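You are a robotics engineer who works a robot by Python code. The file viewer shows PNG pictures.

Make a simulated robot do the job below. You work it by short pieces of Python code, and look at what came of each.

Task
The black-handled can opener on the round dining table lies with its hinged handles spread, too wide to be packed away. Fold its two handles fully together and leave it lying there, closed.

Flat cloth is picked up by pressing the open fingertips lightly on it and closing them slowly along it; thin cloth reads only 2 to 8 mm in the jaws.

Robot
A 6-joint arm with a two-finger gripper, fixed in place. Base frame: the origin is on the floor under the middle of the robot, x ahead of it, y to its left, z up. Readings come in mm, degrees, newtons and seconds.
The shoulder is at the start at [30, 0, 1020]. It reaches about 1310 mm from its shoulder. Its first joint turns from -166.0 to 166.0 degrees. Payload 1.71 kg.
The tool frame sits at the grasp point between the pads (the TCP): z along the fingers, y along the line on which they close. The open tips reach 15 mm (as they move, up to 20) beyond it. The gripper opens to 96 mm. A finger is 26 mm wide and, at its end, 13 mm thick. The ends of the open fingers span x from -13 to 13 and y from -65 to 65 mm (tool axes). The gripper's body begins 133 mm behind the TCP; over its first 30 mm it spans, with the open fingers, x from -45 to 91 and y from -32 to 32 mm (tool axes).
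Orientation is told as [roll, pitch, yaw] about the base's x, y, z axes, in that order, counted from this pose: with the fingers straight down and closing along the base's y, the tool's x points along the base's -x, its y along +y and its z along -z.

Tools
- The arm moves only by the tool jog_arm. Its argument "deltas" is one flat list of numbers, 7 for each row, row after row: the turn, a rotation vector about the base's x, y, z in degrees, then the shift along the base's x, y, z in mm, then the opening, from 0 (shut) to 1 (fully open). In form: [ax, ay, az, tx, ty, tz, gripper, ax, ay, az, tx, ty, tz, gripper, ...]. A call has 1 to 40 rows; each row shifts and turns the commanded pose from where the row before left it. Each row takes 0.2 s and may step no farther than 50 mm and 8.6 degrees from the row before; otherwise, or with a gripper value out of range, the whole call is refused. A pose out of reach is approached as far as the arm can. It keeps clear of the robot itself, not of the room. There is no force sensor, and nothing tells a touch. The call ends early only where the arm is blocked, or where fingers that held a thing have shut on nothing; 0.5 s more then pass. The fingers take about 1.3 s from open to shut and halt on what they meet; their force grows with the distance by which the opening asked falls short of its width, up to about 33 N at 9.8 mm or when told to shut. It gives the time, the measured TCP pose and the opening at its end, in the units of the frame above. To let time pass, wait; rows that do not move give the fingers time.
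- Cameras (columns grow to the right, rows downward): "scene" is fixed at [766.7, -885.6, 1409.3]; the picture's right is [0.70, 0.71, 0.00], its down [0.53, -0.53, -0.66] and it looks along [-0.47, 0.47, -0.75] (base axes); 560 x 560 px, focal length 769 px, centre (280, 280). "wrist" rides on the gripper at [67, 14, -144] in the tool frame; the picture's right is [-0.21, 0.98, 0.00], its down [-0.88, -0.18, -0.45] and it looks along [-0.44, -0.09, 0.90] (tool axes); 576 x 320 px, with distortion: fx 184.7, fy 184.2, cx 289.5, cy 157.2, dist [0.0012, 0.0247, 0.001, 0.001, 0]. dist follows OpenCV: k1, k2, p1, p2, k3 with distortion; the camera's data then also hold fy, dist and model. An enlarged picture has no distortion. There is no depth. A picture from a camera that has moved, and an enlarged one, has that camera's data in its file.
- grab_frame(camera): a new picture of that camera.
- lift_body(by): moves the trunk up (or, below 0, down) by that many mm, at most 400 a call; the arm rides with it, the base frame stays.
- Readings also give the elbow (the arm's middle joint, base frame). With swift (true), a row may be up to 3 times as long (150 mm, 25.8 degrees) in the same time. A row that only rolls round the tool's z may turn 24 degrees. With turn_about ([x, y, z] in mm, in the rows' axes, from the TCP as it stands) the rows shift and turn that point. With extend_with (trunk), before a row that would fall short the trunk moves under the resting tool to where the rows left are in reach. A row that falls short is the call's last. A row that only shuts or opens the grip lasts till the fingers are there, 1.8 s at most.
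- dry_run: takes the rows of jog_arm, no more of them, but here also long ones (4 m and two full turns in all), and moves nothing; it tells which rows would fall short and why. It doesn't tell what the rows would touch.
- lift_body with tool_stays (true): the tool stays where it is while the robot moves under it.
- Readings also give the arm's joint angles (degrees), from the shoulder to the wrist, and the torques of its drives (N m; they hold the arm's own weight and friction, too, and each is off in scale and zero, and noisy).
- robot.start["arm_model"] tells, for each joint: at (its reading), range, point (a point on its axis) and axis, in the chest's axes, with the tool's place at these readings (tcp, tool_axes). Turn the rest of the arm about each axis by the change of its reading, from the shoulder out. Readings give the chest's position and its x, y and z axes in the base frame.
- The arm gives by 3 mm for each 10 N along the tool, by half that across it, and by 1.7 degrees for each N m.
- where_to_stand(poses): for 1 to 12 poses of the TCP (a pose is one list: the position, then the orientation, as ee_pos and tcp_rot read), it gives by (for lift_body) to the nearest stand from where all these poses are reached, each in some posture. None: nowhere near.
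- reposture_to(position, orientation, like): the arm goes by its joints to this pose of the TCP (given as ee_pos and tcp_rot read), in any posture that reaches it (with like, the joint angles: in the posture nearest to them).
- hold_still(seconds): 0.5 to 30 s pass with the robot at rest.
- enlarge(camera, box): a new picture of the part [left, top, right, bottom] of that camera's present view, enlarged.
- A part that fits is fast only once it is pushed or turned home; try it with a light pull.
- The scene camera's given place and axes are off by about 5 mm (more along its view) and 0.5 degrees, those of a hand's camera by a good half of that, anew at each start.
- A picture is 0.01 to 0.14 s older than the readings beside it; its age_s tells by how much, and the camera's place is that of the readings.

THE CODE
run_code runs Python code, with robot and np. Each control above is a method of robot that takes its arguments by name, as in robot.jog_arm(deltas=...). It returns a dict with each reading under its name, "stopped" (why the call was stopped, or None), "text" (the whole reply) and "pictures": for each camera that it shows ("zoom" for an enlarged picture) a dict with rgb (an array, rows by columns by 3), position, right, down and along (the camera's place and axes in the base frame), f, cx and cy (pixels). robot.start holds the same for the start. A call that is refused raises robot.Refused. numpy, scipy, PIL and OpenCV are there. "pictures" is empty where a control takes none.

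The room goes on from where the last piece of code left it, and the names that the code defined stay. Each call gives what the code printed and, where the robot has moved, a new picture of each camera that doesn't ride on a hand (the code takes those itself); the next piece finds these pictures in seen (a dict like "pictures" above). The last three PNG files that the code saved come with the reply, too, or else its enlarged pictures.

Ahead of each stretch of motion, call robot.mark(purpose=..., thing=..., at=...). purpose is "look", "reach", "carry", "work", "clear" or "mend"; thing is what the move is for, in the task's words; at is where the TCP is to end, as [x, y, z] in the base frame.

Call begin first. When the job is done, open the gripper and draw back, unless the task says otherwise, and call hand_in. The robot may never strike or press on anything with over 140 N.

Request:
begin()

```text
The code runs in /workdir/runs/start0.
time: 0.0
ee_pos: [315.6, -528.5, 1015.2]
tcp_rot: [-0.1, 0.0, 0.0]
width: 96.0
joint angles: [63.3, 11.1, 0.0, 121.1, 0.7, 89.6, -63.3]
joint torques: [0.44, -22.89, -0.26, -15.81, -0.11, 0.05, 0.19]
elbow: [72.6, -83.6, 1511.9]
trunk travel left (down, up): [-187.0, 203.0]
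chest position: [15.7, -0.2, 1020.0]
chest axes: [[0.9999, 0.0, -0.0156], [0.0, 1.0, 0.0], [0.0156, 0.0, 0.9999]]
at 0 s; pictures: scene
```

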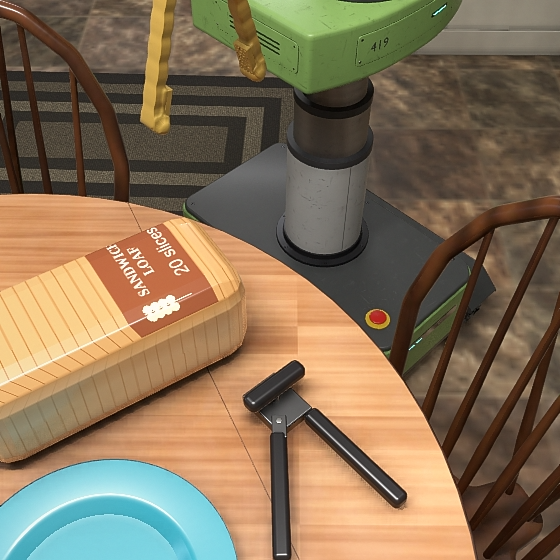

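```python
from PIL import Image
print({k:v for k,v in robot.start.items() if k!='pictures'})
for k,p in robot.start['pictures'].items(): print(k,{a:b for a,b in p.items() if a!='rgb'})
z=robot.enlarge(camera='scene',box=[215,335,440,560])
z1=z['pictures']['zoom']; print({a:b for a,b in z1.items() if a!='rgb'}, z1['rgb'].shape)
Image.fromarray(z1['rgb']).save('z1.png')
z=robot.enlarge(camera='scene',box=[235,350,335,450])
z2=z['pictures']['zoom']
Image.fromarray(z2['rgb']).save('z2.png')
w=robot.grab_frame(camera='wrist')['pictures']['wrist']; w0=w
print({a:b for a,b in w.items() if a!='rgb'})
Image.fromarray(w['rgb']).resize((1152,640)).save('w.png')
```

```text
{'stopped': None, 'text': 'time: 0.0\nee_pos: [315.6, -528.5, 1015.2]\ntcp_rot: [-0.1, 0.0, 0.0]\nwidth: 96.0\njoint angles: [63.3, 11.1, 0.0, 121.1, 0.7, 89.6, -63.3]\njoint torques: [0.44, -22.89, -0.26, -15.81, -0.11, 0.05, 0.19]\nelbow: [72.6, -83.6, 1511.9]\ntrunk travel left (down, up): [-187.0, 203.0]\nchest position: [15.7, -0.2, 1020.0]\nchest axes: [[0.9999, 0.0, -0.0156], [0.0, 1.0, 0.0], [0.0156, 0.0, 0.9999]]', 'time': 0.0, 'ee_pos': [315.6, -528.5, 1015.2], 'tcp_rot': [-0.1, 0.0, 0.0], 'width': 96.0, 'joint angles': [63.3, 11.1, 0.0, 121.1, 0.7, 89.6, -63.3], 'joint torques': [0.44, -22.89, -0.26, -15.81, -0.11, 0.05, 0.19], 'elbow': [72.6, -83.6, 1511.9], 'trunk travel left (down, up)': [-187.0, 203.0], 'chest position': [15.7, -0.2, 1020.0], 'chest axes': [[0.9999, 0.0, -0.0156], [0.0, 1.0, 0.0], [0.0156, 0.0, 0.9999]], 'arm_model': {'at': [63.34, 11.13, 0.0, 121.07, 0.72, 89.56, -63.33], 'range': [[-164.0, 164.0], [-52.0, 84.0], [0.0, 0.0], [28.0, 167.0], [-164.0, 164.0], [-115.0, 115.0], [-172.0, 172.0]], 'point': [[16.9, 0.0, -177.3], [14.1, 0.1, 0.6], [24.8, -25.8, 147.8], [49.7, -86.1, 491.1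], [230.5, -438.8, 256.0], [275.4, -528.2, 256.7], [277.3, -528.3, 191.8]], 'axis': [[0.0156, 0.0, -0.9999], [0.0, 0.0, 0.0], [0.0, 0.0, 0.0], [0.0, 0.0, 0.0], [0.4486, -0.8937, 0.007], [0.8933, 0.4486, 0.0264], [0.0301, -0.0013, -0.9996]], 'slides': [False, False, False, False, False, False, False], 'tcp': [282.9, -528.5, 4.9], 'tool_axes': [[-0.9995, 0.0002, -0.0301], [0.0002, 1.0, -0.0012], [0.0301, -0.0013, -0.9996]]}}
scene {'position': array([ 766.7, -885.6, 1409.3]), 'right': array([0.7046, 0.7096, 0.    ]), 'down': array([ 0.5309, -0.5272, -0.6634]), 'along': array([-0.4708,  0.4675, -0.7482]), 'f': 769.3, 'cx': 280.0, 'cy': 280.0, 'age_s': 0.071}
wrist {'position': array([ 248.6, -513.9, 1159.2]), 'right': array([ 0.2064,  0.9785, -0.0024]), 'down': array([ 0.8767, -0.1837,  0.4446]), 'along': array([ 0.4347, -0.0939, -0.8957]), 'f': 184.7, 'cx': 289.5, 'cy': 157.2, 'fy': 184.2, 'dist': array([0.0012, 0.0247, 0.001 , 0.001 , 0.    ]), 'model': 'radial', 'age_s': 0.025}
{'position': array([ 766.7, -885.6, 1409.3]), 'right': array([0.7046, 0.7096, 0.    ]), 'down': array([ 0.5309, -0.5272, -0.6634]), 'along': array([-0.4708,  0.4675, -0.7482]), 'f': 1914.7, 'cx': 161.8, 'cy': -136.9, 'age_s': 0.071} (560, 560, 3)
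{'position': array([ 248.6, -513.9, 1159.2]), 'right': array([ 0.2064,  0.9785, -0.0024]), 'down': array([ 0.8767, -0.1837,  0.4446]), 'along': array([ 0.4347, -0.0939, -0.8957]), 'f': 184.7, 'cx': 289.5, 'cy': 157.2, 'fy': 184.2, 'dist': array([0.0012, 0.0247, 0.001 , 0.001 , 0.    ]), 'model': 'radial', 'age_s': 0.025}
at 0 s; pictures: z1.png, z2.png, w.png
```

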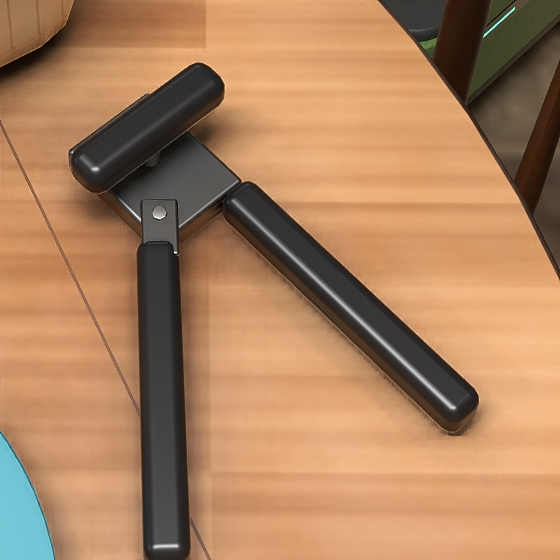

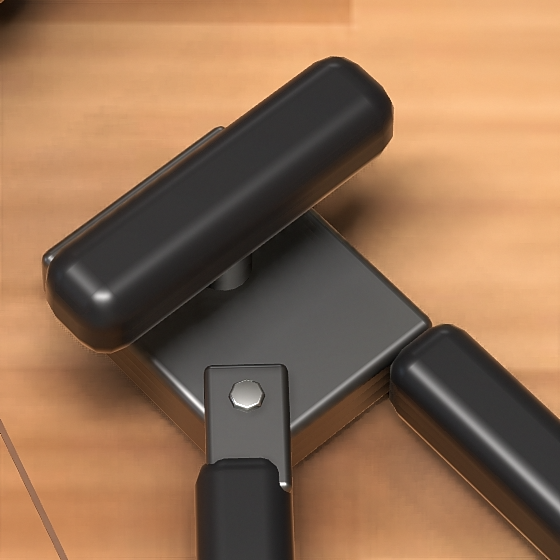

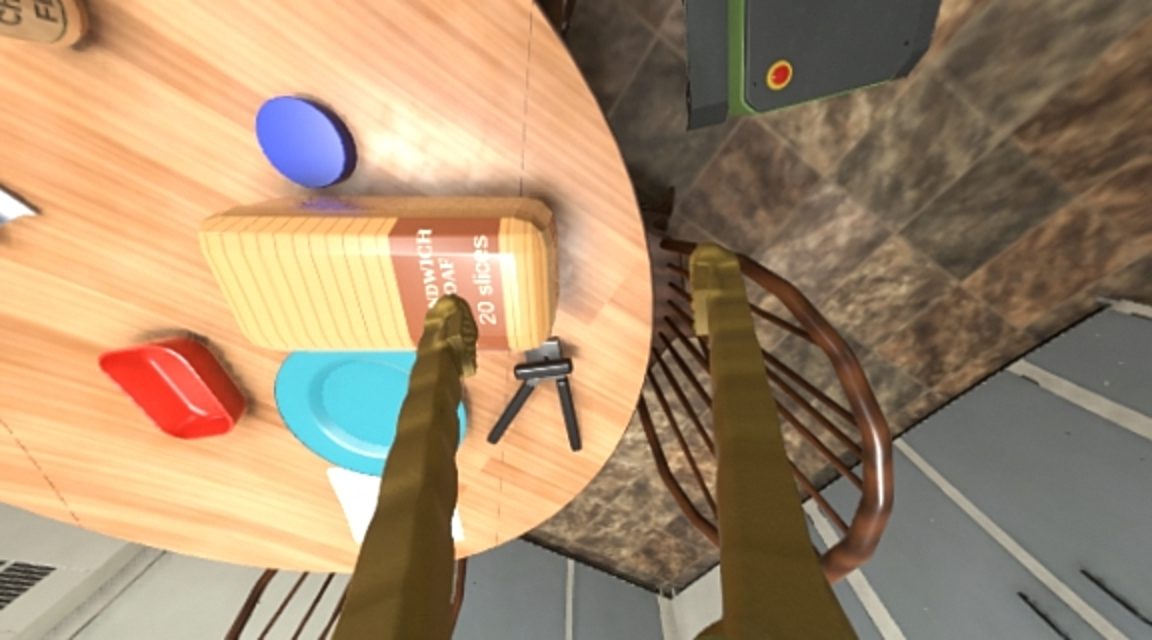

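```python
z=robot.enlarge(camera='wrist',box=[225,155,315,245])
z3=z['pictures']['zoom']; print({a:b for a,b in z3.items() if a!='rgb'}, z3['rgb'].shape)
Image.fromarray(z3['rgb']).save('z3.png')
z=robot.enlarge(camera='scene',box=[330,440,430,540])
z4=z['pictures']['zoom']
Image.fromarray(z4['rgb']).save('z4.png')
z=robot.enlarge(camera='scene',box=[230,460,330,560])
z5=z['pictures']['zoom']
Image.fromarray(z5['rgb']).save('z5.png')
```

```text
{'position': array([ 248.6, -513.9, 1159.2]), 'right': array([ 0.2064,  0.9785, -0.0024]), 'down': array([ 0.8767, -0.1837,  0.4446]), 'along': array([ 0.4347, -0.0939, -0.8957]), 'f': 656.7, 'cx': 357.4, 'cy': 7.9, 'age_s': 0.025} (320, 576, 3)
at 0 s; pictures: z3.png, z4.png, z5.png
```

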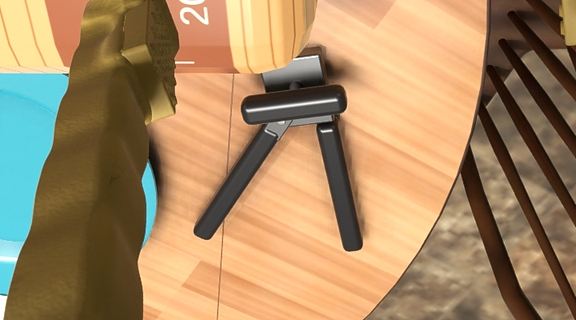

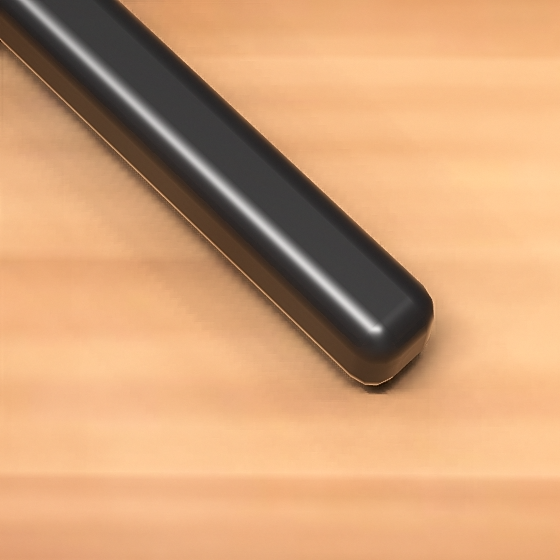

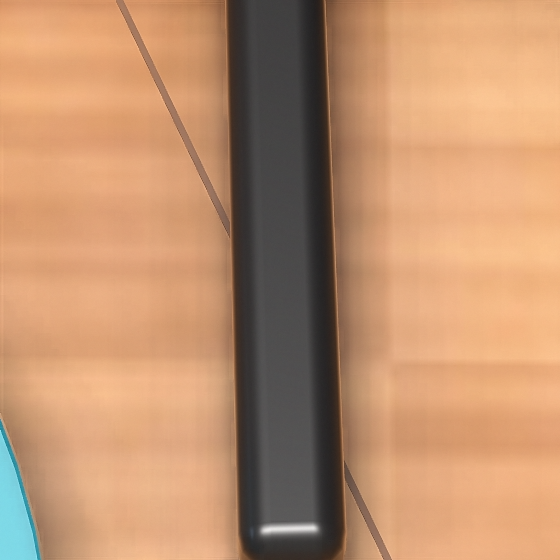

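```python
def ray(p,u,v):
    d=np.array(p['along'])+np.array(p['right'])*(u-p['cx'])/p['f']+np.array(p['down'])*(v-p['cy'])/p.get('fy',p['f'])
    return np.array(p['position'],float),d/np.linalg.norm(d)
def tri(*rs):
    A=np.zeros((3,3));b=np.zeros(3)
    for o,d in rs:
        M=np.eye(3)-np.outer(d,d);A+=M;b+=M@o
    x=np.linalg.solve(A,b)
    return x.round(1),[round(float(np.linalg.norm(np.cross(x-o,d))),1) for o,d in rs]
def onz(p,u,v,z):
    o,d=ray(p,u,v);return o+d*(z-o[2])/d[2]
def proj(p,X):
    d=np.array(X,float)-p['position'];a=d@p['along']
    return p['cx']+p['f']*(d@p['right'])/a,p['cy']+p.get('fy',p['f'])*(d@p['down'])/a
z=robot.enlarge(camera='wrist',box=[240,165,300,228])
z6=z['pictures']['zoom']; print({a:b for a,b in z6.items() if a!='rgb'}, z6['rgb'].shape)
Image.fromarray(z6['rgb']).resize((1728,960),Image.LANCZOS).save('z6.png')
print('pin',tri(ray(z2,246,394),ray(z3,282,121)))
print('fixed tip',tri(ray(z1,458,410),ray(z3,352,243)))
print('mov tip',tri(ray(z1,167,545),ray(z3,205,231)))
print('fixed root',tri(ray(z1,243,196),ray(z3,328,131)))
print('knob R',tri(ray(z1,203,83),ray(z3,336,100)))
print('knob L',tri(ray(z1,90,168),ray(z3,252,110)))
```

```text
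{'position': array([ 248.6, -513.9, 1159.2]), 'right': array([ 0.2064,  0.9785, -0.0024]), 'down': array([ 0.8767, -0.1837,  0.4446]), 'along': array([ 0.4347, -0.0939, -0.8957]), 'f': 938.0, 'cx': 387.2, 'cy': -40.0, 'age_s': 0.025} (320, 576, 3)
pin (array([ 500.6, -621.5,  791.3]), [0.9, 0.9])
fixed tip (array([ 627.3, -600.2,  784.8]), [1.3, 1.3])
mov tip (array([ 590.4, -706.6,  786.9]), [1.1, 1.1])
fixed root (array([ 516.7, -593.1,  789.1]), [1.0, 1.0])
knob R (array([ 479.7, -577.9,  809.3]), [0.4, 0.4])
knob L (array([ 476.6, -633.4,  808.1]), [1.0, 1.0])
at 0 s; pictures: z6.png
```

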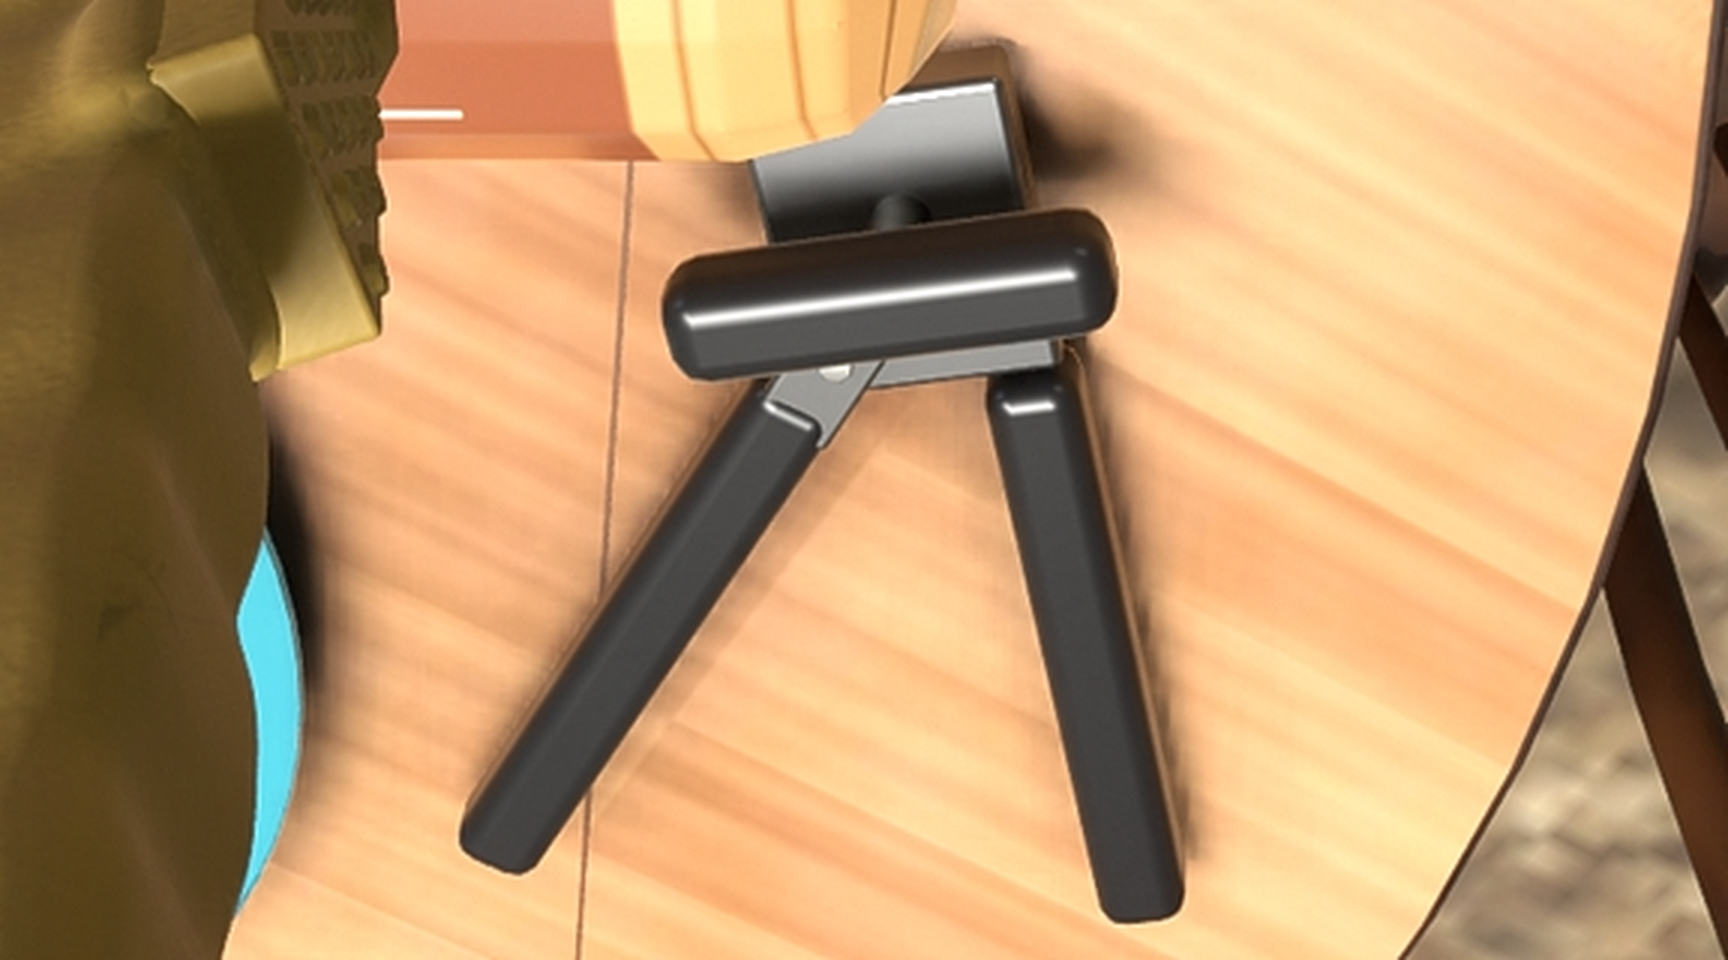

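```python
import cv2
def ortho(p,z,x0=420,x1=680,y0=-780,y1=-520,s=3):
    xs=np.arange(x0,x1,1/s);ys=np.arange(y1,y0,-1/s)
    X,Y=np.meshgrid(xs,ys)
    D=np.stack([X,Y,np.full_like(X,z)],-1)-p['position']
    a=D@p['along'];u=p['cx']+p['f']*(D@p['right'])/a;v=p['cy']+p.get('fy',p['f'])*(D@p['down'])/a
    return cv2.remap(p['rgb'],(u-.5).astype('f4'),(v-.5).astype('f4'),cv2.INTER_CUBIC)
zs=robot.enlarge(camera='scene',box=[160,240,480,560])['pictures']['zoom']
# seam line, in both views
for zt in (760,765,770,775,780):
    a=[onz(z1,0,120,zt),onz(z1,207,558,zt)]
    b=[onz(z6,632/3,165/3,zt),onz(z6,579/3,955/3,zt)]
    d=(a[1]-a[0]);d/=np.linalg.norm(d)
    print(zt,[round(float(np.cross(d,q-a[0])[2]),1) for q in b], onz(z1,211,472,zt).round(1), onz(z6,680/3,722/3,zt).round(1))
Image.fromarray(np.hstack([ortho(zs,770),ortho(z3,770)])).save('o770.png')
Image.fromarray(np.hstack([ortho(zs,785),ortho(z3,785)])).save('o785.png')
zf=robot.enlarge(camera='scene',box=[120,0,290,170])['pictures']['zoom']
Image.fromarray(zf['rgb']).save('zf.png')
for P in ([315.6,-528.5-48,1015.2],[315.6,-528.5+48,1015.2],[315.6,-528.5-58,1000.2],[315.6,-528.5+58,1000.2]): print(np.round(proj(zf,P)))
```

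```text
760 [-4.0, -2.2] [ 574.5 -670.3  760. ] [ 595.1 -679.6  760. ]
765 [-2.5, -0.7] [ 576.  -671.9  765. ] [ 590.8 -677.5  765. ]
770 [-0.9, 0.9] [ 577.5 -673.6  770. ] [ 586.5 -675.4  770. ]
775 [0.6, 2.4] [ 579.  -675.3  775. ] [ 582.1 -673.3  775. ]
780 [2.2, 3.9] [ 580.5 -676.9  780. ] [ 577.8 -671.3  780. ]
[144. 374.]
[417. 225.]
[121. 438.]
[444. 258.]
at 0 s; pictures: o770.png, o785.png, zf.png
```

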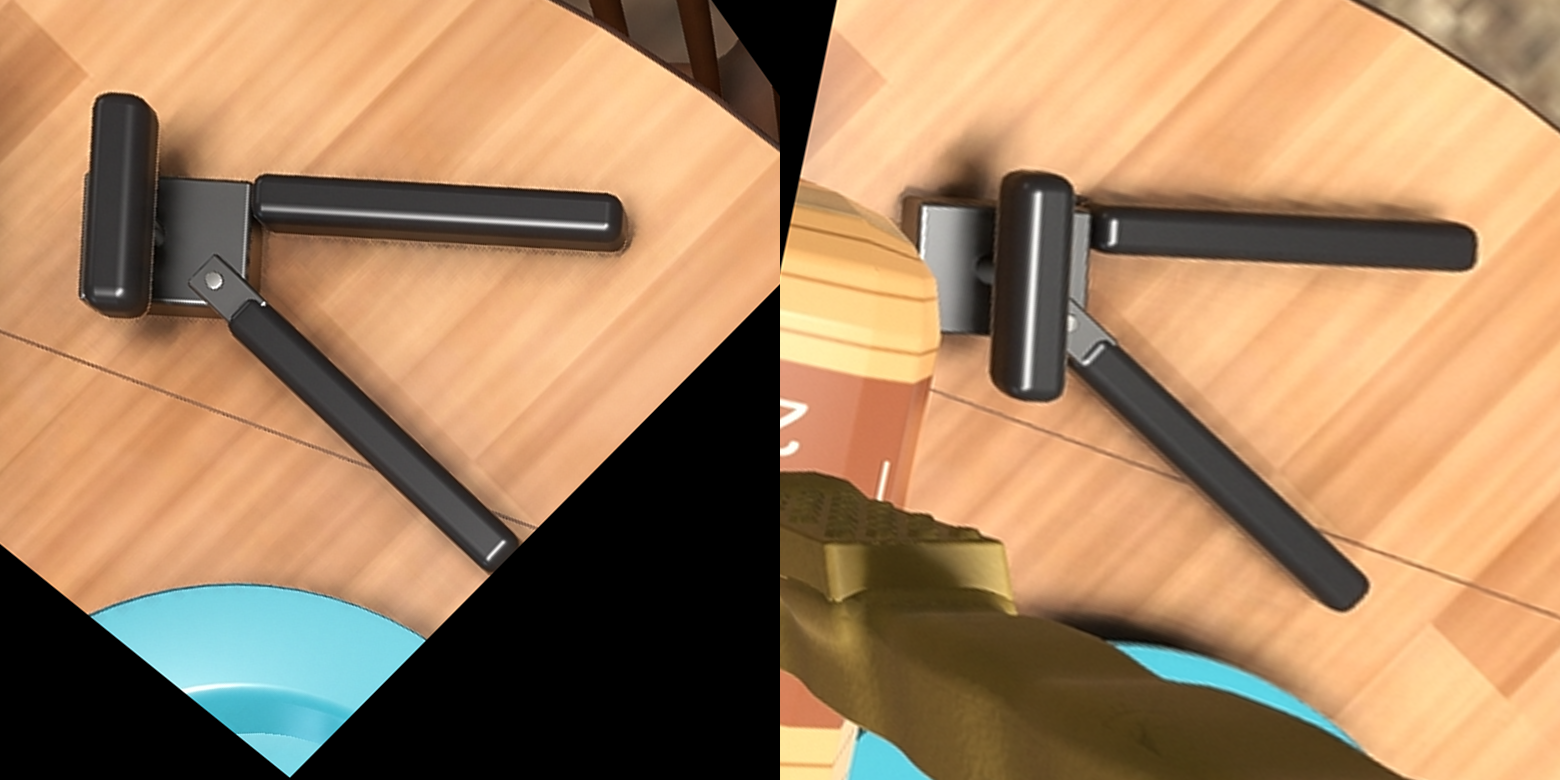

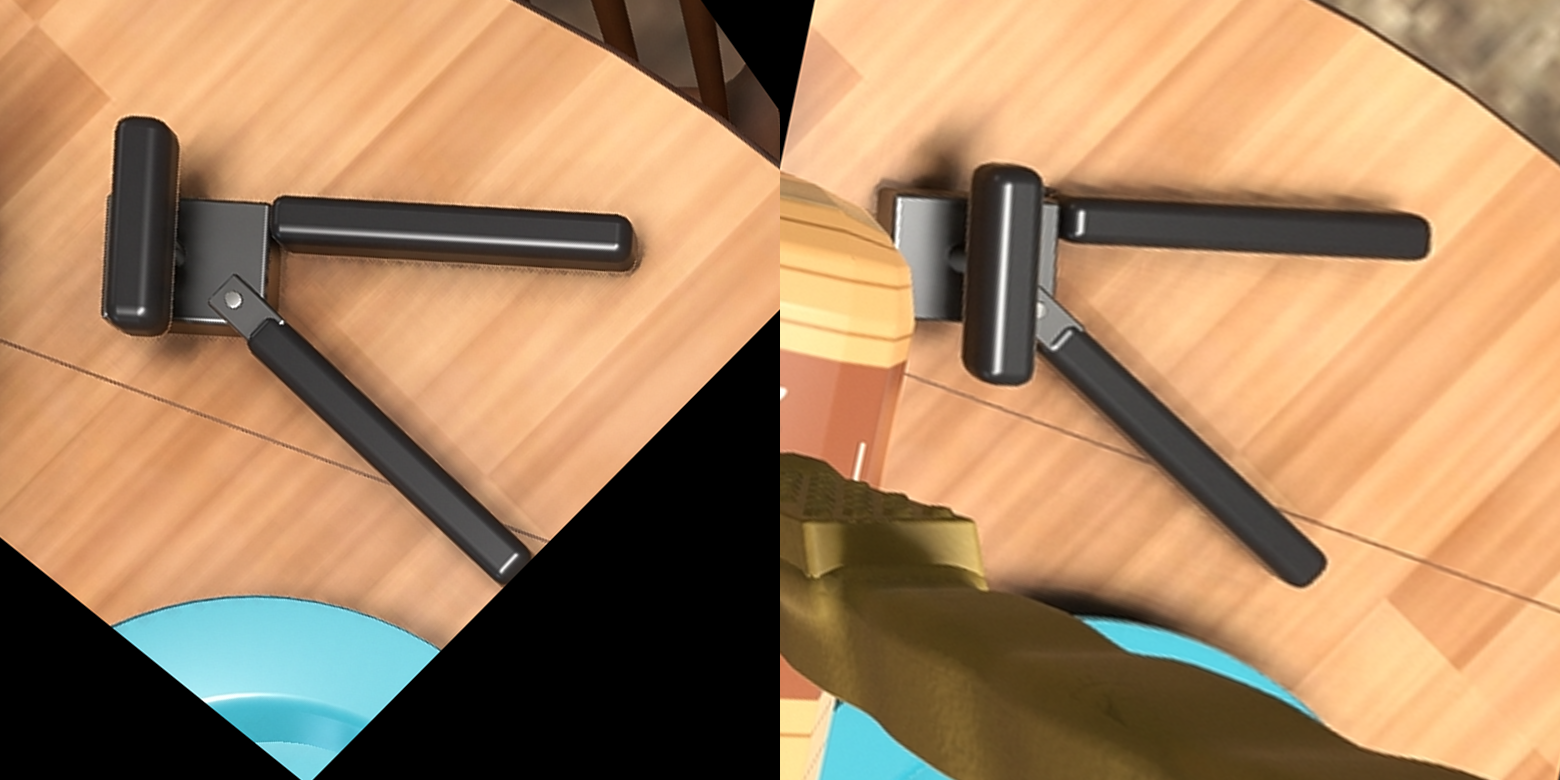

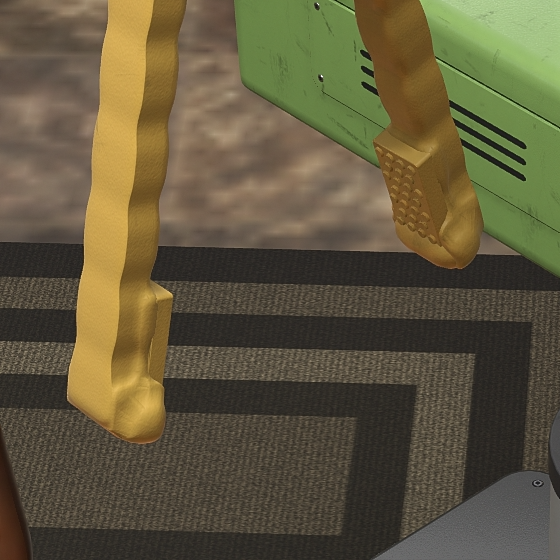

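```python
def rows_from(poses,start):
    # poses: (x,y,z,yaw,grip)
    out=[];prev=np.array(start,float)
    for q in poses:
        q=np.array(q,float);d=q[:4]-prev[:4]
        out+= [0,0,float(d[3]),float(d[0]),float(d[1]),float(d[2]),float(q[4])];prev=q
    return out
P0=np.array([315.6,-528.5,1015.2]);P3=np.array([547,-625.5,845.]);P1=np.array([450,-585,1010.]);P2=np.array([547,-625.5,965.])
ts=np.linspace(0,1,400)[:,None]
B=(1-ts)**3*P0+3*(1-ts)**2*ts*P1+3*(1-ts)*ts**2*P2+ts**3*P3
L=np.r_[0,np.cumsum(np.linalg.norm(np.diff(B,axis=0),axis=1))]
n=13;poses=[]
for i in range(1,n+1):
    f=i/n;f=3*f*f-2*f**3
    poses.append([*[np.interp(f*L[-1],L,B[:,k]) for k in range(3)],-23*f,1])
print(np.round(poses,1))
rows=rows_from(poses,[*P0,0])
dr=robot.dry_run(deltas=rows+[0,0,0,0,0,-50,1]);print(dr['text'])
```

```text
[[ 3.2090e+02 -5.3070e+02  1.0150e+03 -4.0000e-01  1.0000e+00]
 [ 3.3560e+02 -5.3690e+02  1.0141e+03 -1.5000e+00  1.0000e+00]
 [ 3.5800e+02 -5.4630e+02  1.0121e+03 -3.1000e+00  1.0000e+00]
 [ 3.8610e+02 -5.5810e+02  1.0080e+03 -5.2000e+00  1.0000e+00]
 [ 4.1820e+02 -5.7160e+02  1.0008e+03 -7.6000e+00  1.0000e+00]
 [ 4.5180e+02 -5.8570e+02  9.8910e+02 -1.0200e+01  1.0000e+00]
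 [ 4.8410e+02 -5.9920e+02  9.7150e+02 -1.2800e+01  1.0000e+00]
 [ 5.1160e+02 -6.1070e+02  9.4760e+02 -1.5400e+01  1.0000e+00]
 [ 5.3100e+02 -6.1880e+02  9.1910e+02 -1.7800e+01  1.0000e+00]
 [ 5.4160e+02 -6.2320e+02  8.9050e+02 -1.9900e+01  1.0000e+00]
 [ 5.4590e+02 -6.2500e+02  8.6670e+02 -2.1500e+01  1.0000e+00]
 [ 5.4690e+02 -6.2550e+02  8.5070e+02 -2.2600e+01  1.0000e+00]
 [ 5.4700e+02 -6.2550e+02  8.4500e+02 -2.3000e+01  1.0000e+00]]
every row is in reach
at 0 s; pictures: scene
```

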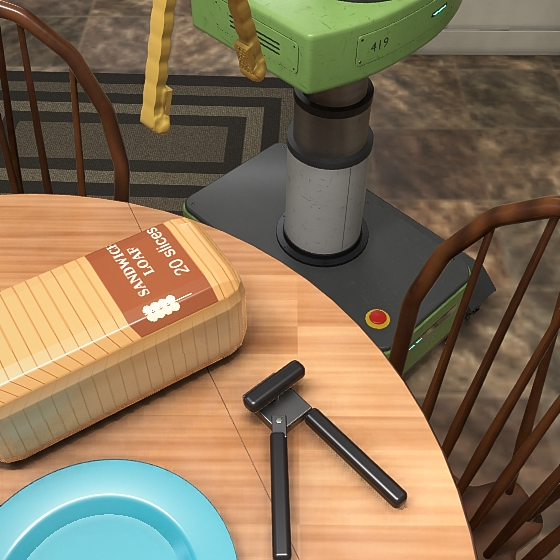

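```python
robot.mark(purpose='reach',thing='can opener handles',at=[547,-625.5,845])
r=robot.jog_arm(deltas=rows);print(r['text'])
w1=robot.grab_frame(camera='wrist')['pictures']['wrist']
Image.fromarray(w1['rgb']).resize((1152,640)).save('w1.png')
za=robot.enlarge(camera='wrist',box=[160,50,430,210])['pictures']['zoom'];print({a:b for a,b in za.items() if a!='rgb'})
Image.fromarray(za['rgb']).resize((1728,960),Image.LANCZOS).save('za.png')
Image.fromarray(np.hstack([ortho(za,785),ortho(z3,785)])).save('o785.png')
```

```text
time: 3.6
ee_pos: [544.5, -624.5, 845.2]
tcp_rot: [0.0, 0.1, -22.9]
width: 96.0
joint angles: [51.5, 42.3, 0.0, 128.0, 0.8, 89.6, -28.6]
joint torques: [0.42, -39.1, -0.16, -14.39, -0.06, -0.01, 0.18]
elbow: [239.4, -263.1, 1388.4]
joints allow a turn about the tool's z of: [200.0, -140.0]
trunk travel left (down, up): [-187.0, 203.0]
chest position: [15.8, -0.1, 1020.0]
chest axes: [[0.9999, 0.0, -0.0155], [0.0, 1.0, 0.0], [0.0155, 0.0, 0.9999]]
{'position': array([ 488.6, -587.5,  989.8]), 'right': array([0.5704, 0.8214, 0.0031]), 'down': array([ 0.7348, -0.5119,  0.445 ]), 'along': array([ 0.3672, -0.2515, -0.8955]), 'f': 368.9, 'cx': 277.9, 'cy': 214.2, 'age_s': 0.024}
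at 4 s; pictures: scene, w1.png, za.png, o785.png
```

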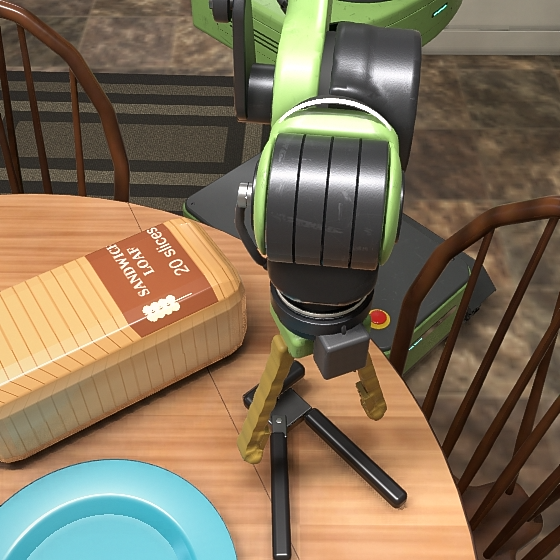

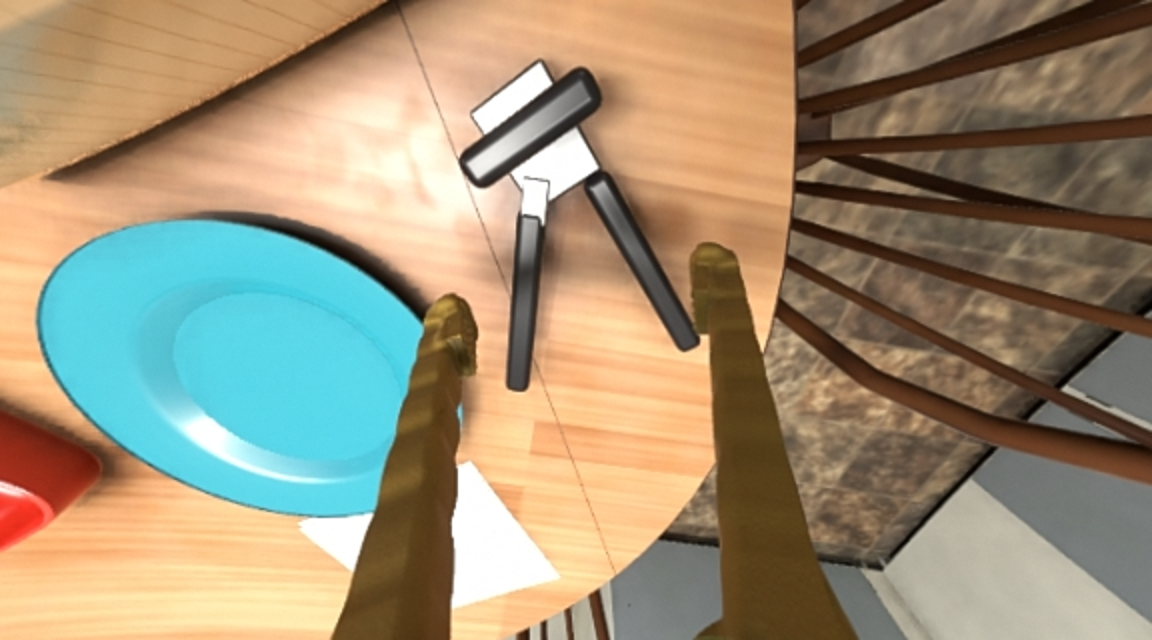

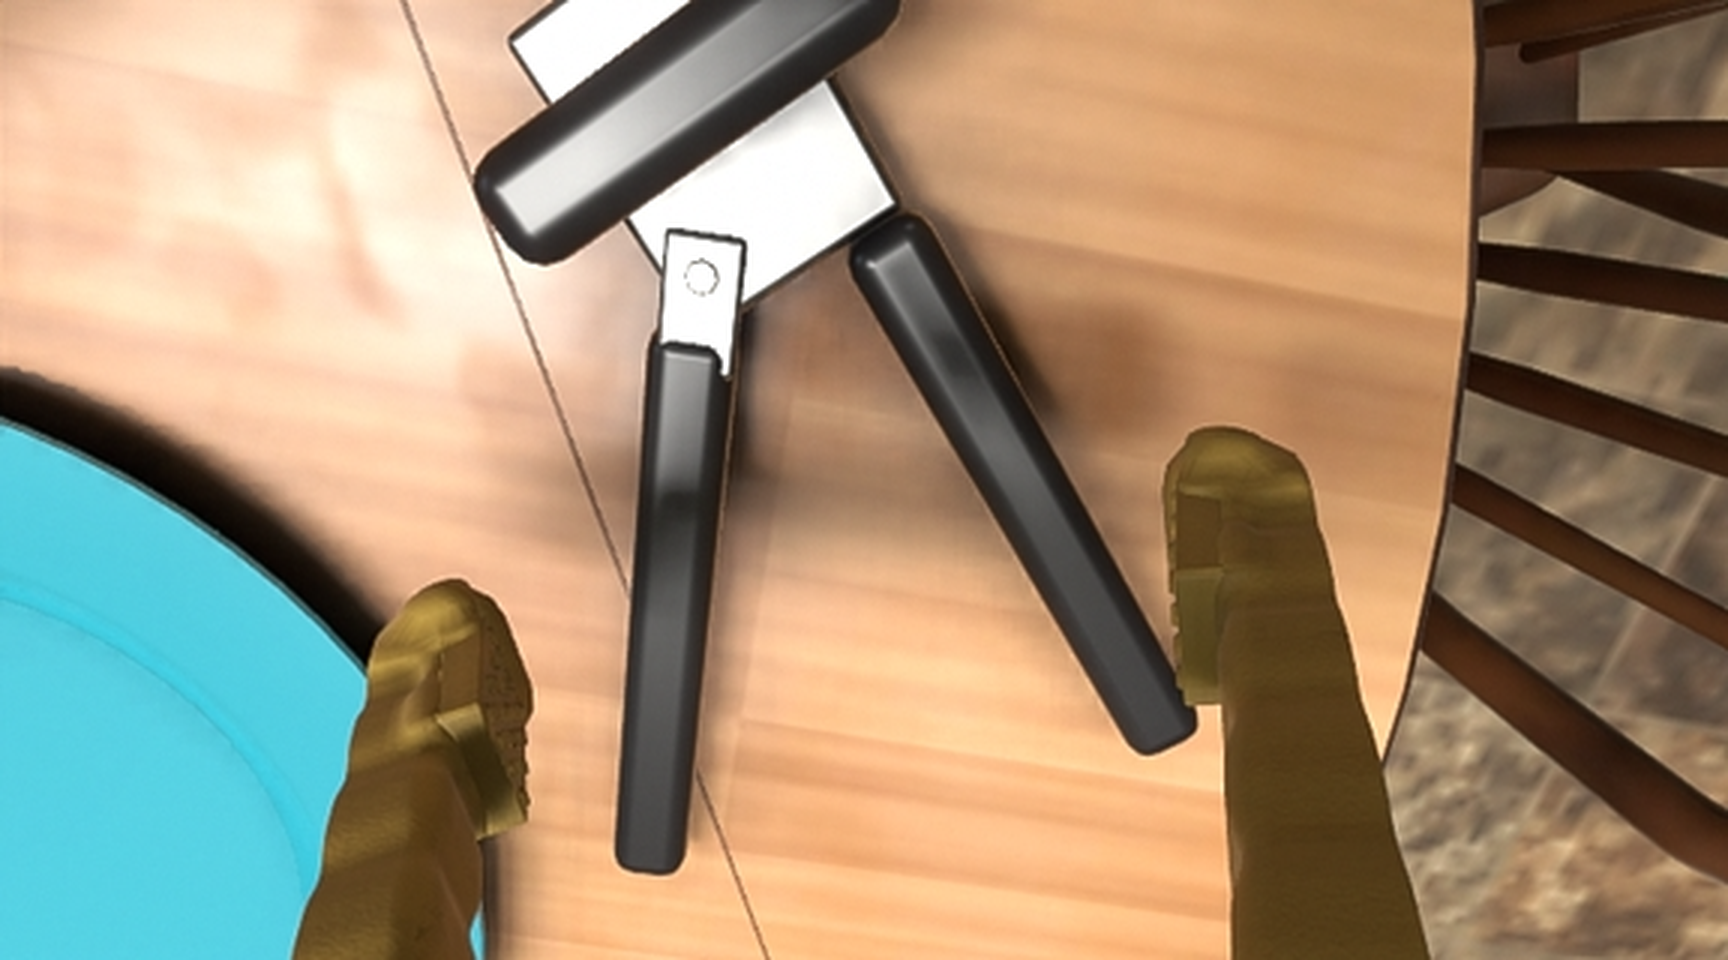

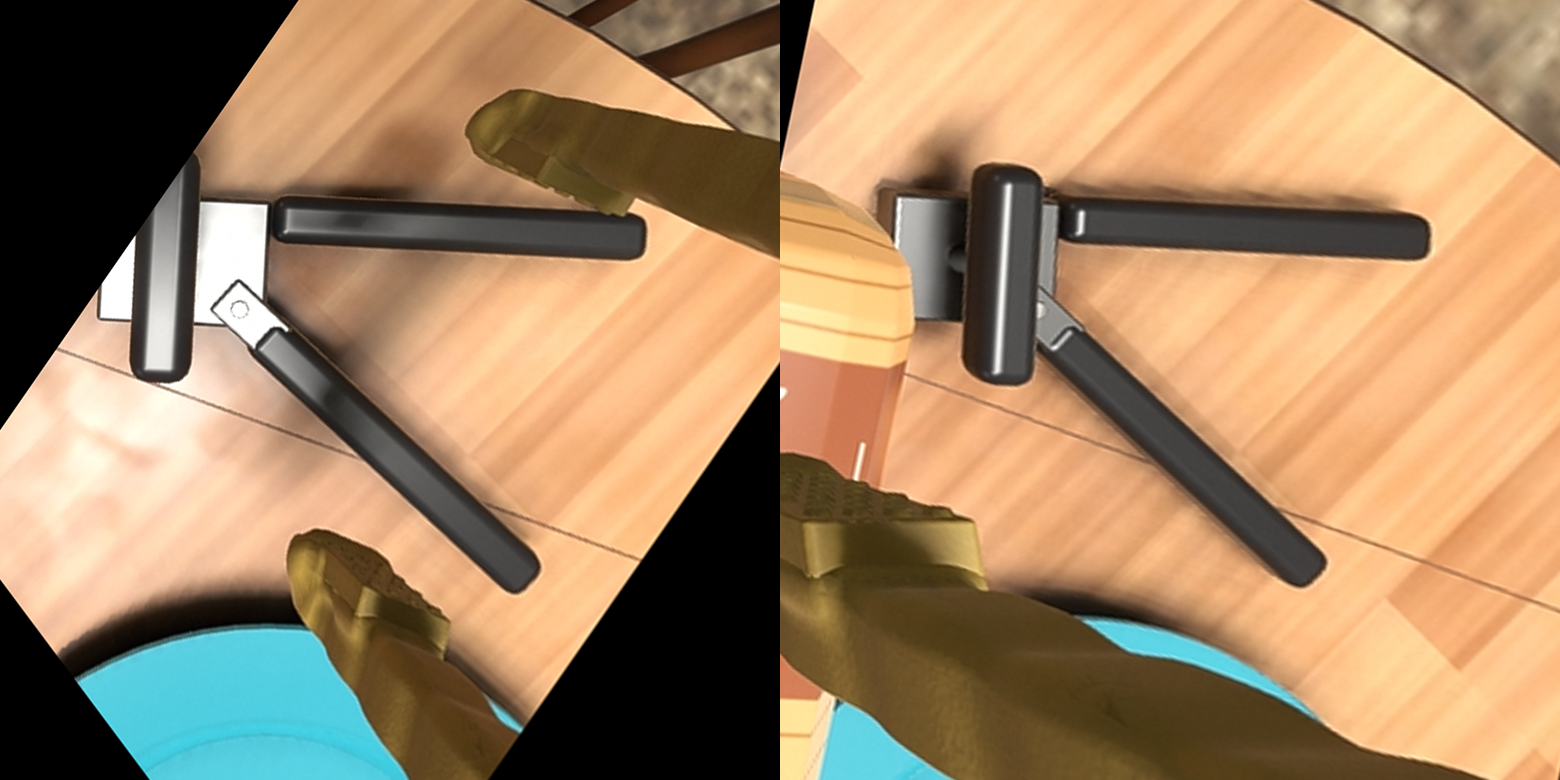

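```python
print('pin',tri(ray(z2,246,394),ray(za,701/3,277/3)),tri(ray(z6,835/3,369/3),ray(za,701/3,277/3)),tri(ray(z2,246,394),ray(z6,835/3,369/3),ray(za,701/3,277/3)))
print('plank',tri(ray(z5,391,360),ray(za,742/3,719/3)),tri(ray(z6,680/3,722/3),ray(za,742/3,719/3)),tri(ray(z5,391,360),ray(z6,680/3,722/3),ray(za,742/3,719/3)))
print('corner',tri(ray(z2,430,322),ray(za,898/3,205/3)),tri(ray(z6,1058/3,364/3),ray(za,898/3,205/3)))
zb=robot.enlarge(camera='wrist',box=[190,10,400,130])['pictures']['zoom']
zc=robot.enlarge(camera='wrist',box=[200,150,410,270])['pictures']['zoom']
Image.fromarray(np.vstack([np.hstack([ortho(zb,775),ortho(zc,775)]),np.hstack([ortho(zs,775),ortho(z3,775)])])).save('o775.png')
zg=robot.enlarge(camera='scene',box=[220,330,410,520])['pictures']['zoom']
Image.fromarray(zg['rgb']).resize((1120,1120),Image.LANCZOS).save('zg.png')
```

```text
pin (array([ 499.5, -622. ,  790.2]), [0.2, 0.2]) (array([ 499.1, -620.8,  795.1]), [0.4, 0.4]) (array([ 500.2, -621.8,  792. ]), [0.7, 1.1, 1.0])
plank (array([ 579.6, -675.2,  776.7]), [0.4, 0.4]) (array([ 578.6, -672.6,  779.5]), [1.1, 1.1]) (array([ 579.9, -674.3,  776.6]), [1.4, 1.8, 0.6])
corner (array([ 509.5, -587.8,  785.2]), [0.1, 0.1]) (array([ 509.3, -587.3,  789.4]), [0.5, 0.5])
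at 4 s; pictures: o775.png, zg.png
```

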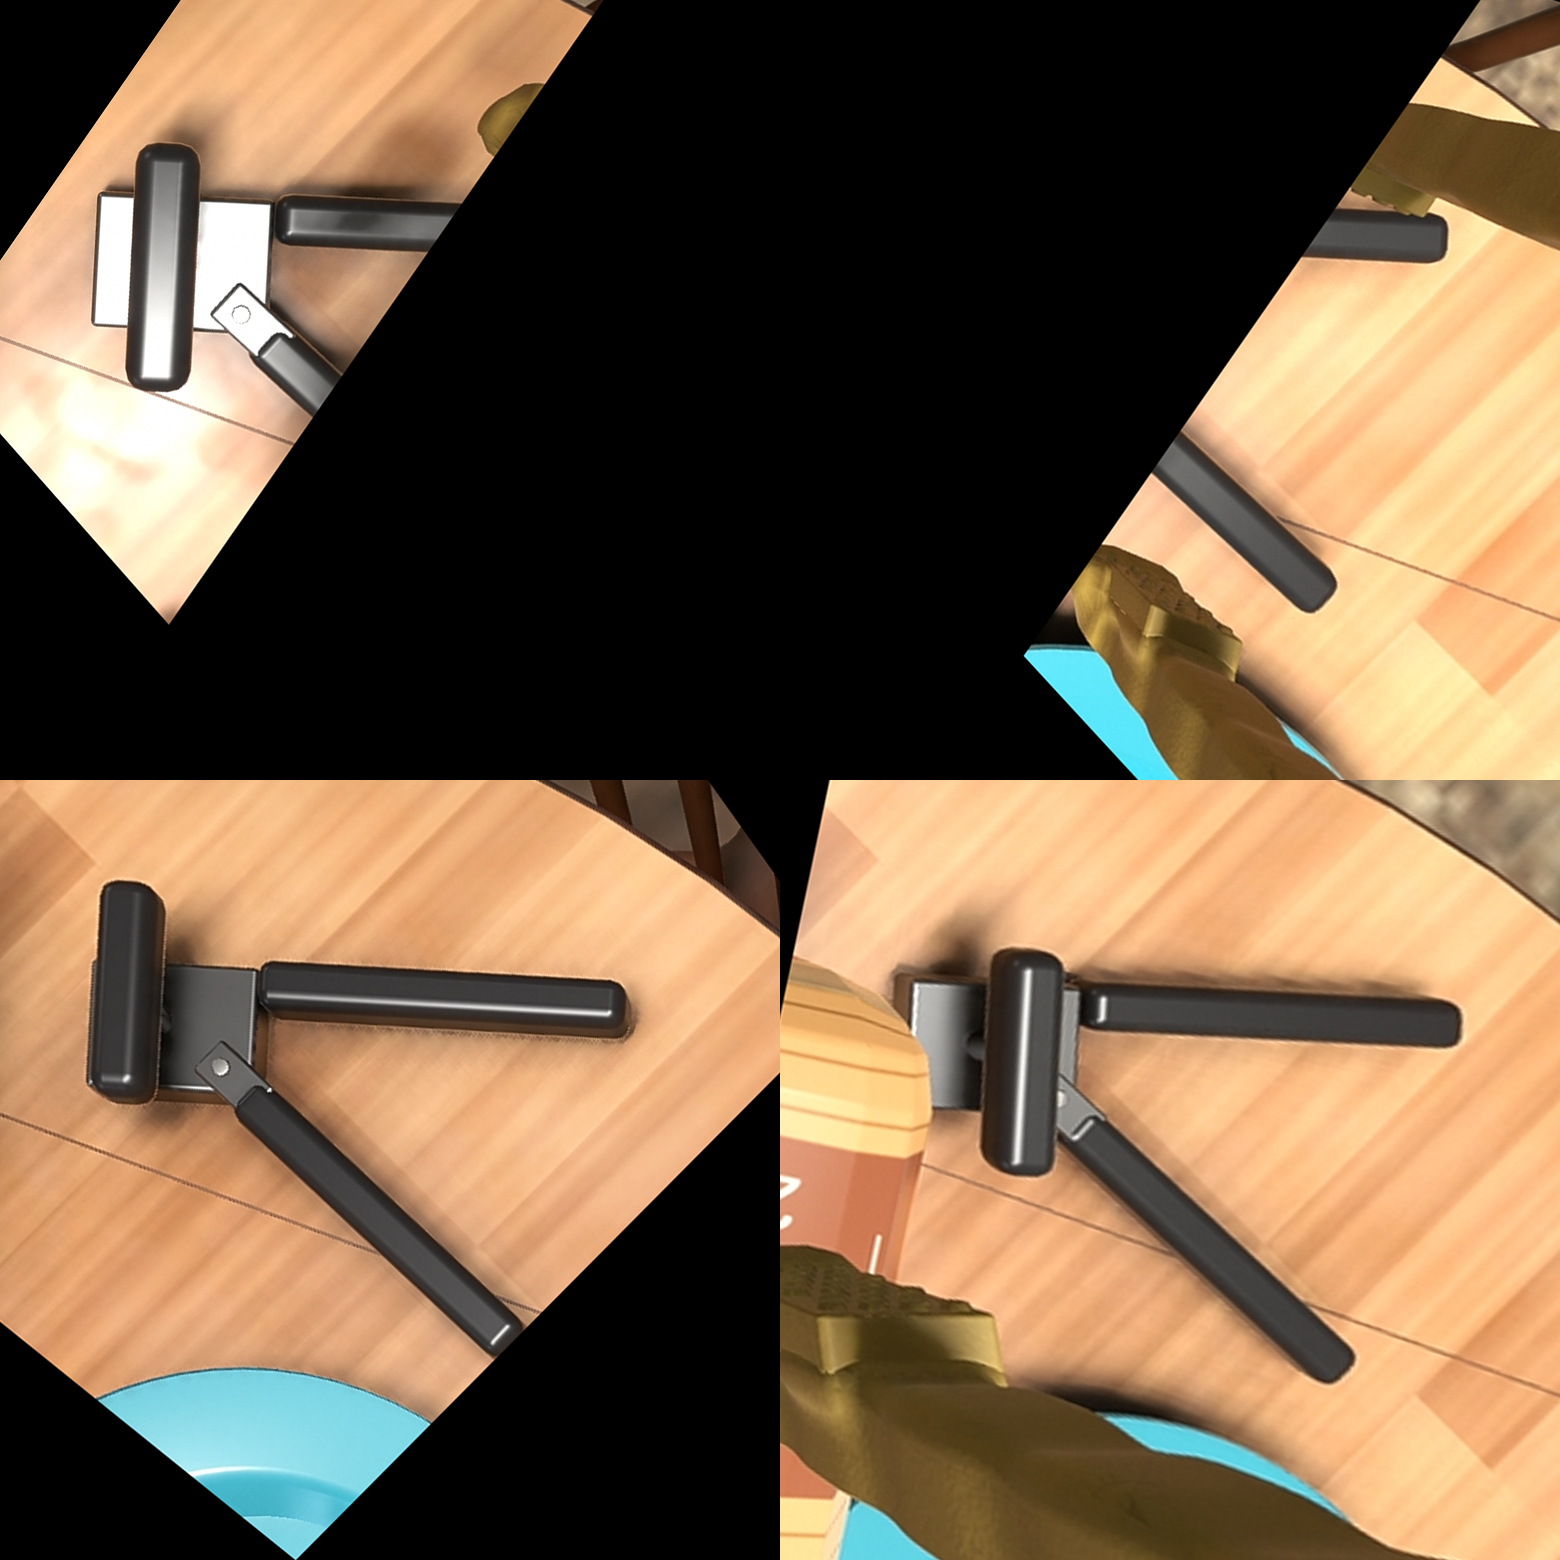

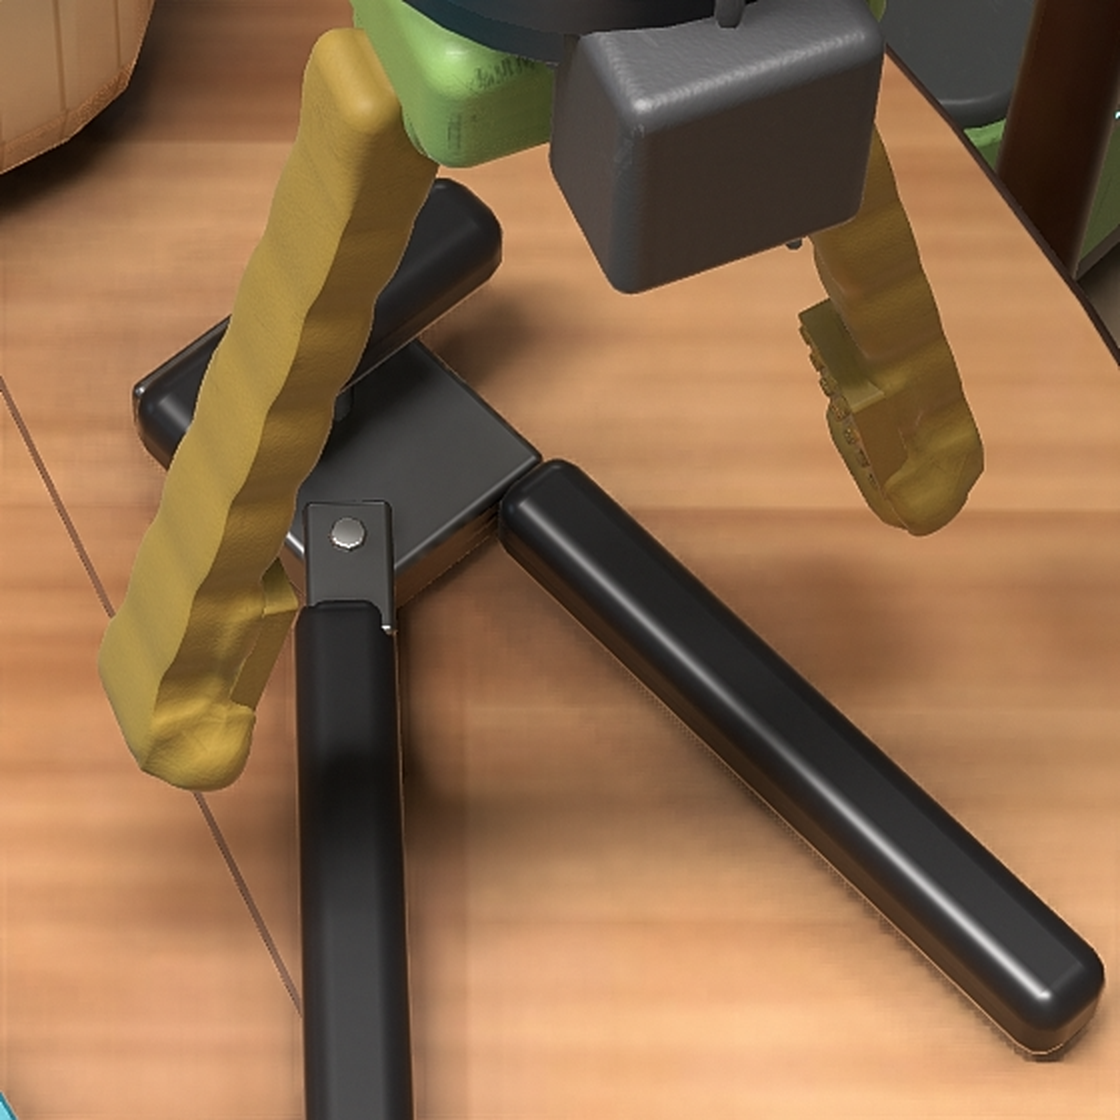

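```python
from scipy.optimize import least_squares
from scipy.spatial.transform import Rotation as Rot
def toolR(rpy): return Rot.from_euler('xyz',rpy,degrees=True).as_matrix()@np.diag([-1,1,-1.])
T0=(np.array([315.6,-528.5,1015.2]),toolR([-.1,0,0]));T1=(np.array(r['ee_pos']),toolR(r['tcp_rot']))
def o2p(p,px,py,z=775): return proj(p,[420+px/3,-520-py/3,z])
# obs: (name, picture, u, v, camera tool pose or None, point tool pose or None)
obs=[('pin',z2,246,394,None,None),('pin',z6,835/3,369/3,T0,None),('pin',za,701/3,277/3,T1,None),
('cor',z2,430,322,None,None),('cor',z6,1058/3,364/3,T0,None),('cor',za,898/3,205/3,T1,None),
('t1',z5,391,360,None,None),('t1',z6,680/3,722/3,T0,None),('t1',za,742/3,719/3,T1,None),
('t2',zs,*o2p(zs,97,863-780),None,None),('t2',z3,*o2p(z3,879-780,860-780),T0,None),
('t3',zc,*o2p(zc,1493-780,696),T1,None),('t3',z3,*o2p(z3,1490-780,1468-780),T0,None),
('f1',zf,374,143,None,T0),('f1',zg,798/2,312/2,None,T1),('f1',za,1173/3,571/3,T1,T1),
('f2',zf,416,167,None,T0),('f2',zg,841/2,407/2,None,T1),('f2',za,1186/3,705/3,T1,T1)]
def BA(obs):
    names=sorted({o[0] for o in obs})
    def res(x):
        cs,rs,cw,rw=x[0:3],x[3:6],x[6:9],x[9:12];zt=x[12];Pn={n:x[13+3*i:16+3*i] for i,n in enumerate(names)}
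        e=[*cs/4,*rs/np.radians(.35),*cw/2,*rw/np.radians(.2)]
        for n in names:
            if n[0]=='t': e.append((Pn[n][2]-zt)/.05)
        for n,p,u,v,Tc,Tp in obs:
            X=Pn[n] if Tp is None else Tp[0]+Tp[1]@Pn[n]
            o,d=ray(p,u,v)
            if Tc is None: o=o+cs;d=Rot.from_rotvec(rs).apply(d)
            else: o=o+Tc[1]@cw;d=Rot.from_rotvec(Tc[1]@rw).apply(d)
            e+=list(np.cross(X-o,d)/.6)
        return np.array(e)
    x0=np.r_[np.zeros(12),775,np.concatenate([[0,48,-15] if n[0]=='f' else [550,-620,780] for n in names])]
    s=least_squares(res,x0,x_scale='jac');C=np.linalg.inv(s.jac.T@s.jac)
    print('cost',s.cost,'table',s.x[12],'+-',C[12,12]**.5,s.x[:3].round(1),np.degrees(s.x[3:6]).round(2),s.x[6:9].round(1),np.degrees(s.x[9:12]).round(2))
    for i,n in enumerate(names): print(n,s.x[13+3*i:16+3*i].round(1))
    return s
s=BA(obs)
```

```text
cost 3.849734360384123 table 781.2499394865112 +- 2.5029094964721708 [-1.4  1.8  0.7] [0.11 0.04 0.33] [ 0.1 -1.1  0.2] [ 0.15 -0.13  0.17]
cor [ 508.4 -589.3  792.4]
f1 [  9.8  39.1 -28.2]
f2 [ -7.3  38.4 -29.1]
pin [ 498.6 -622.7  797. ]
t1 [ 577.5 -674.7  781.3]
t2 [ 450.8 -548.9  781.2]
t3 [ 652.  -749.7  781.2]
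at 4 s; pictures: none, as the robot has not moved
```

```python
robot.mark(purpose='reach',thing='can opener handles',at=[543,-624,800])
cmd=[547,-625.5,845,-23]
poses=[(545.5,-625,837,-23,1),(544,-624.3,824,-23,1),(543,-624,812,-23,1),(543,-624,804,-23,1),(543,-624,800,-23,1)]
r2=robot.jog_arm(deltas=rows_from(poses,cmd));cmd=list(poses[-1][:4]);print(r2['text'])
w2=robot.grab_frame(camera='wrist')['pictures']['wrist']
Image.fromarray(w2['rgb']).resize((1152,640)).save('w2.png')
zd=robot.enlarge(camera='wrist',box=[160,50,430,210])['pictures']['zoom']
Image.fromarray(zd['rgb']).resize((1728,960),Image.LANCZOS).save('zd.png')
zh=robot.enlarge(camera='scene',box=[220,340,410,530])['pictures']['zoom']
Image.fromarray(zh['rgb']).resize((1120,1120),Image.LANCZOS).save('zh.png')
```

```text
time: 5.0
ee_pos: [540.6, -623.6, 800.8]
tcp_rot: [0.0, 0.1, -22.9]
width: 96.0
joint angles: [51.6, 45.3, 0.0, 132.3, 0.8, 89.6, -28.7]
joint torques: [0.12, -39.99, -0.14, -14.12, -0.12, 0.17, 0.24]
elbow: [249.6, -277.5, 1368.6]
joints allow a turn about the tool's z of: [200.0, -140.0]
trunk travel left (down, up): [-187.0, 203.0]
chest position: [16.1, -0.2, 1020.0]
chest axes: [[0.9999, 0.0, -0.0158], [0.0, 1.0, 0.0001], [0.0158, -0.0001, 0.9999]]
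at 5 s; pictures: scene, w2.png, zd.png, zh.png
```

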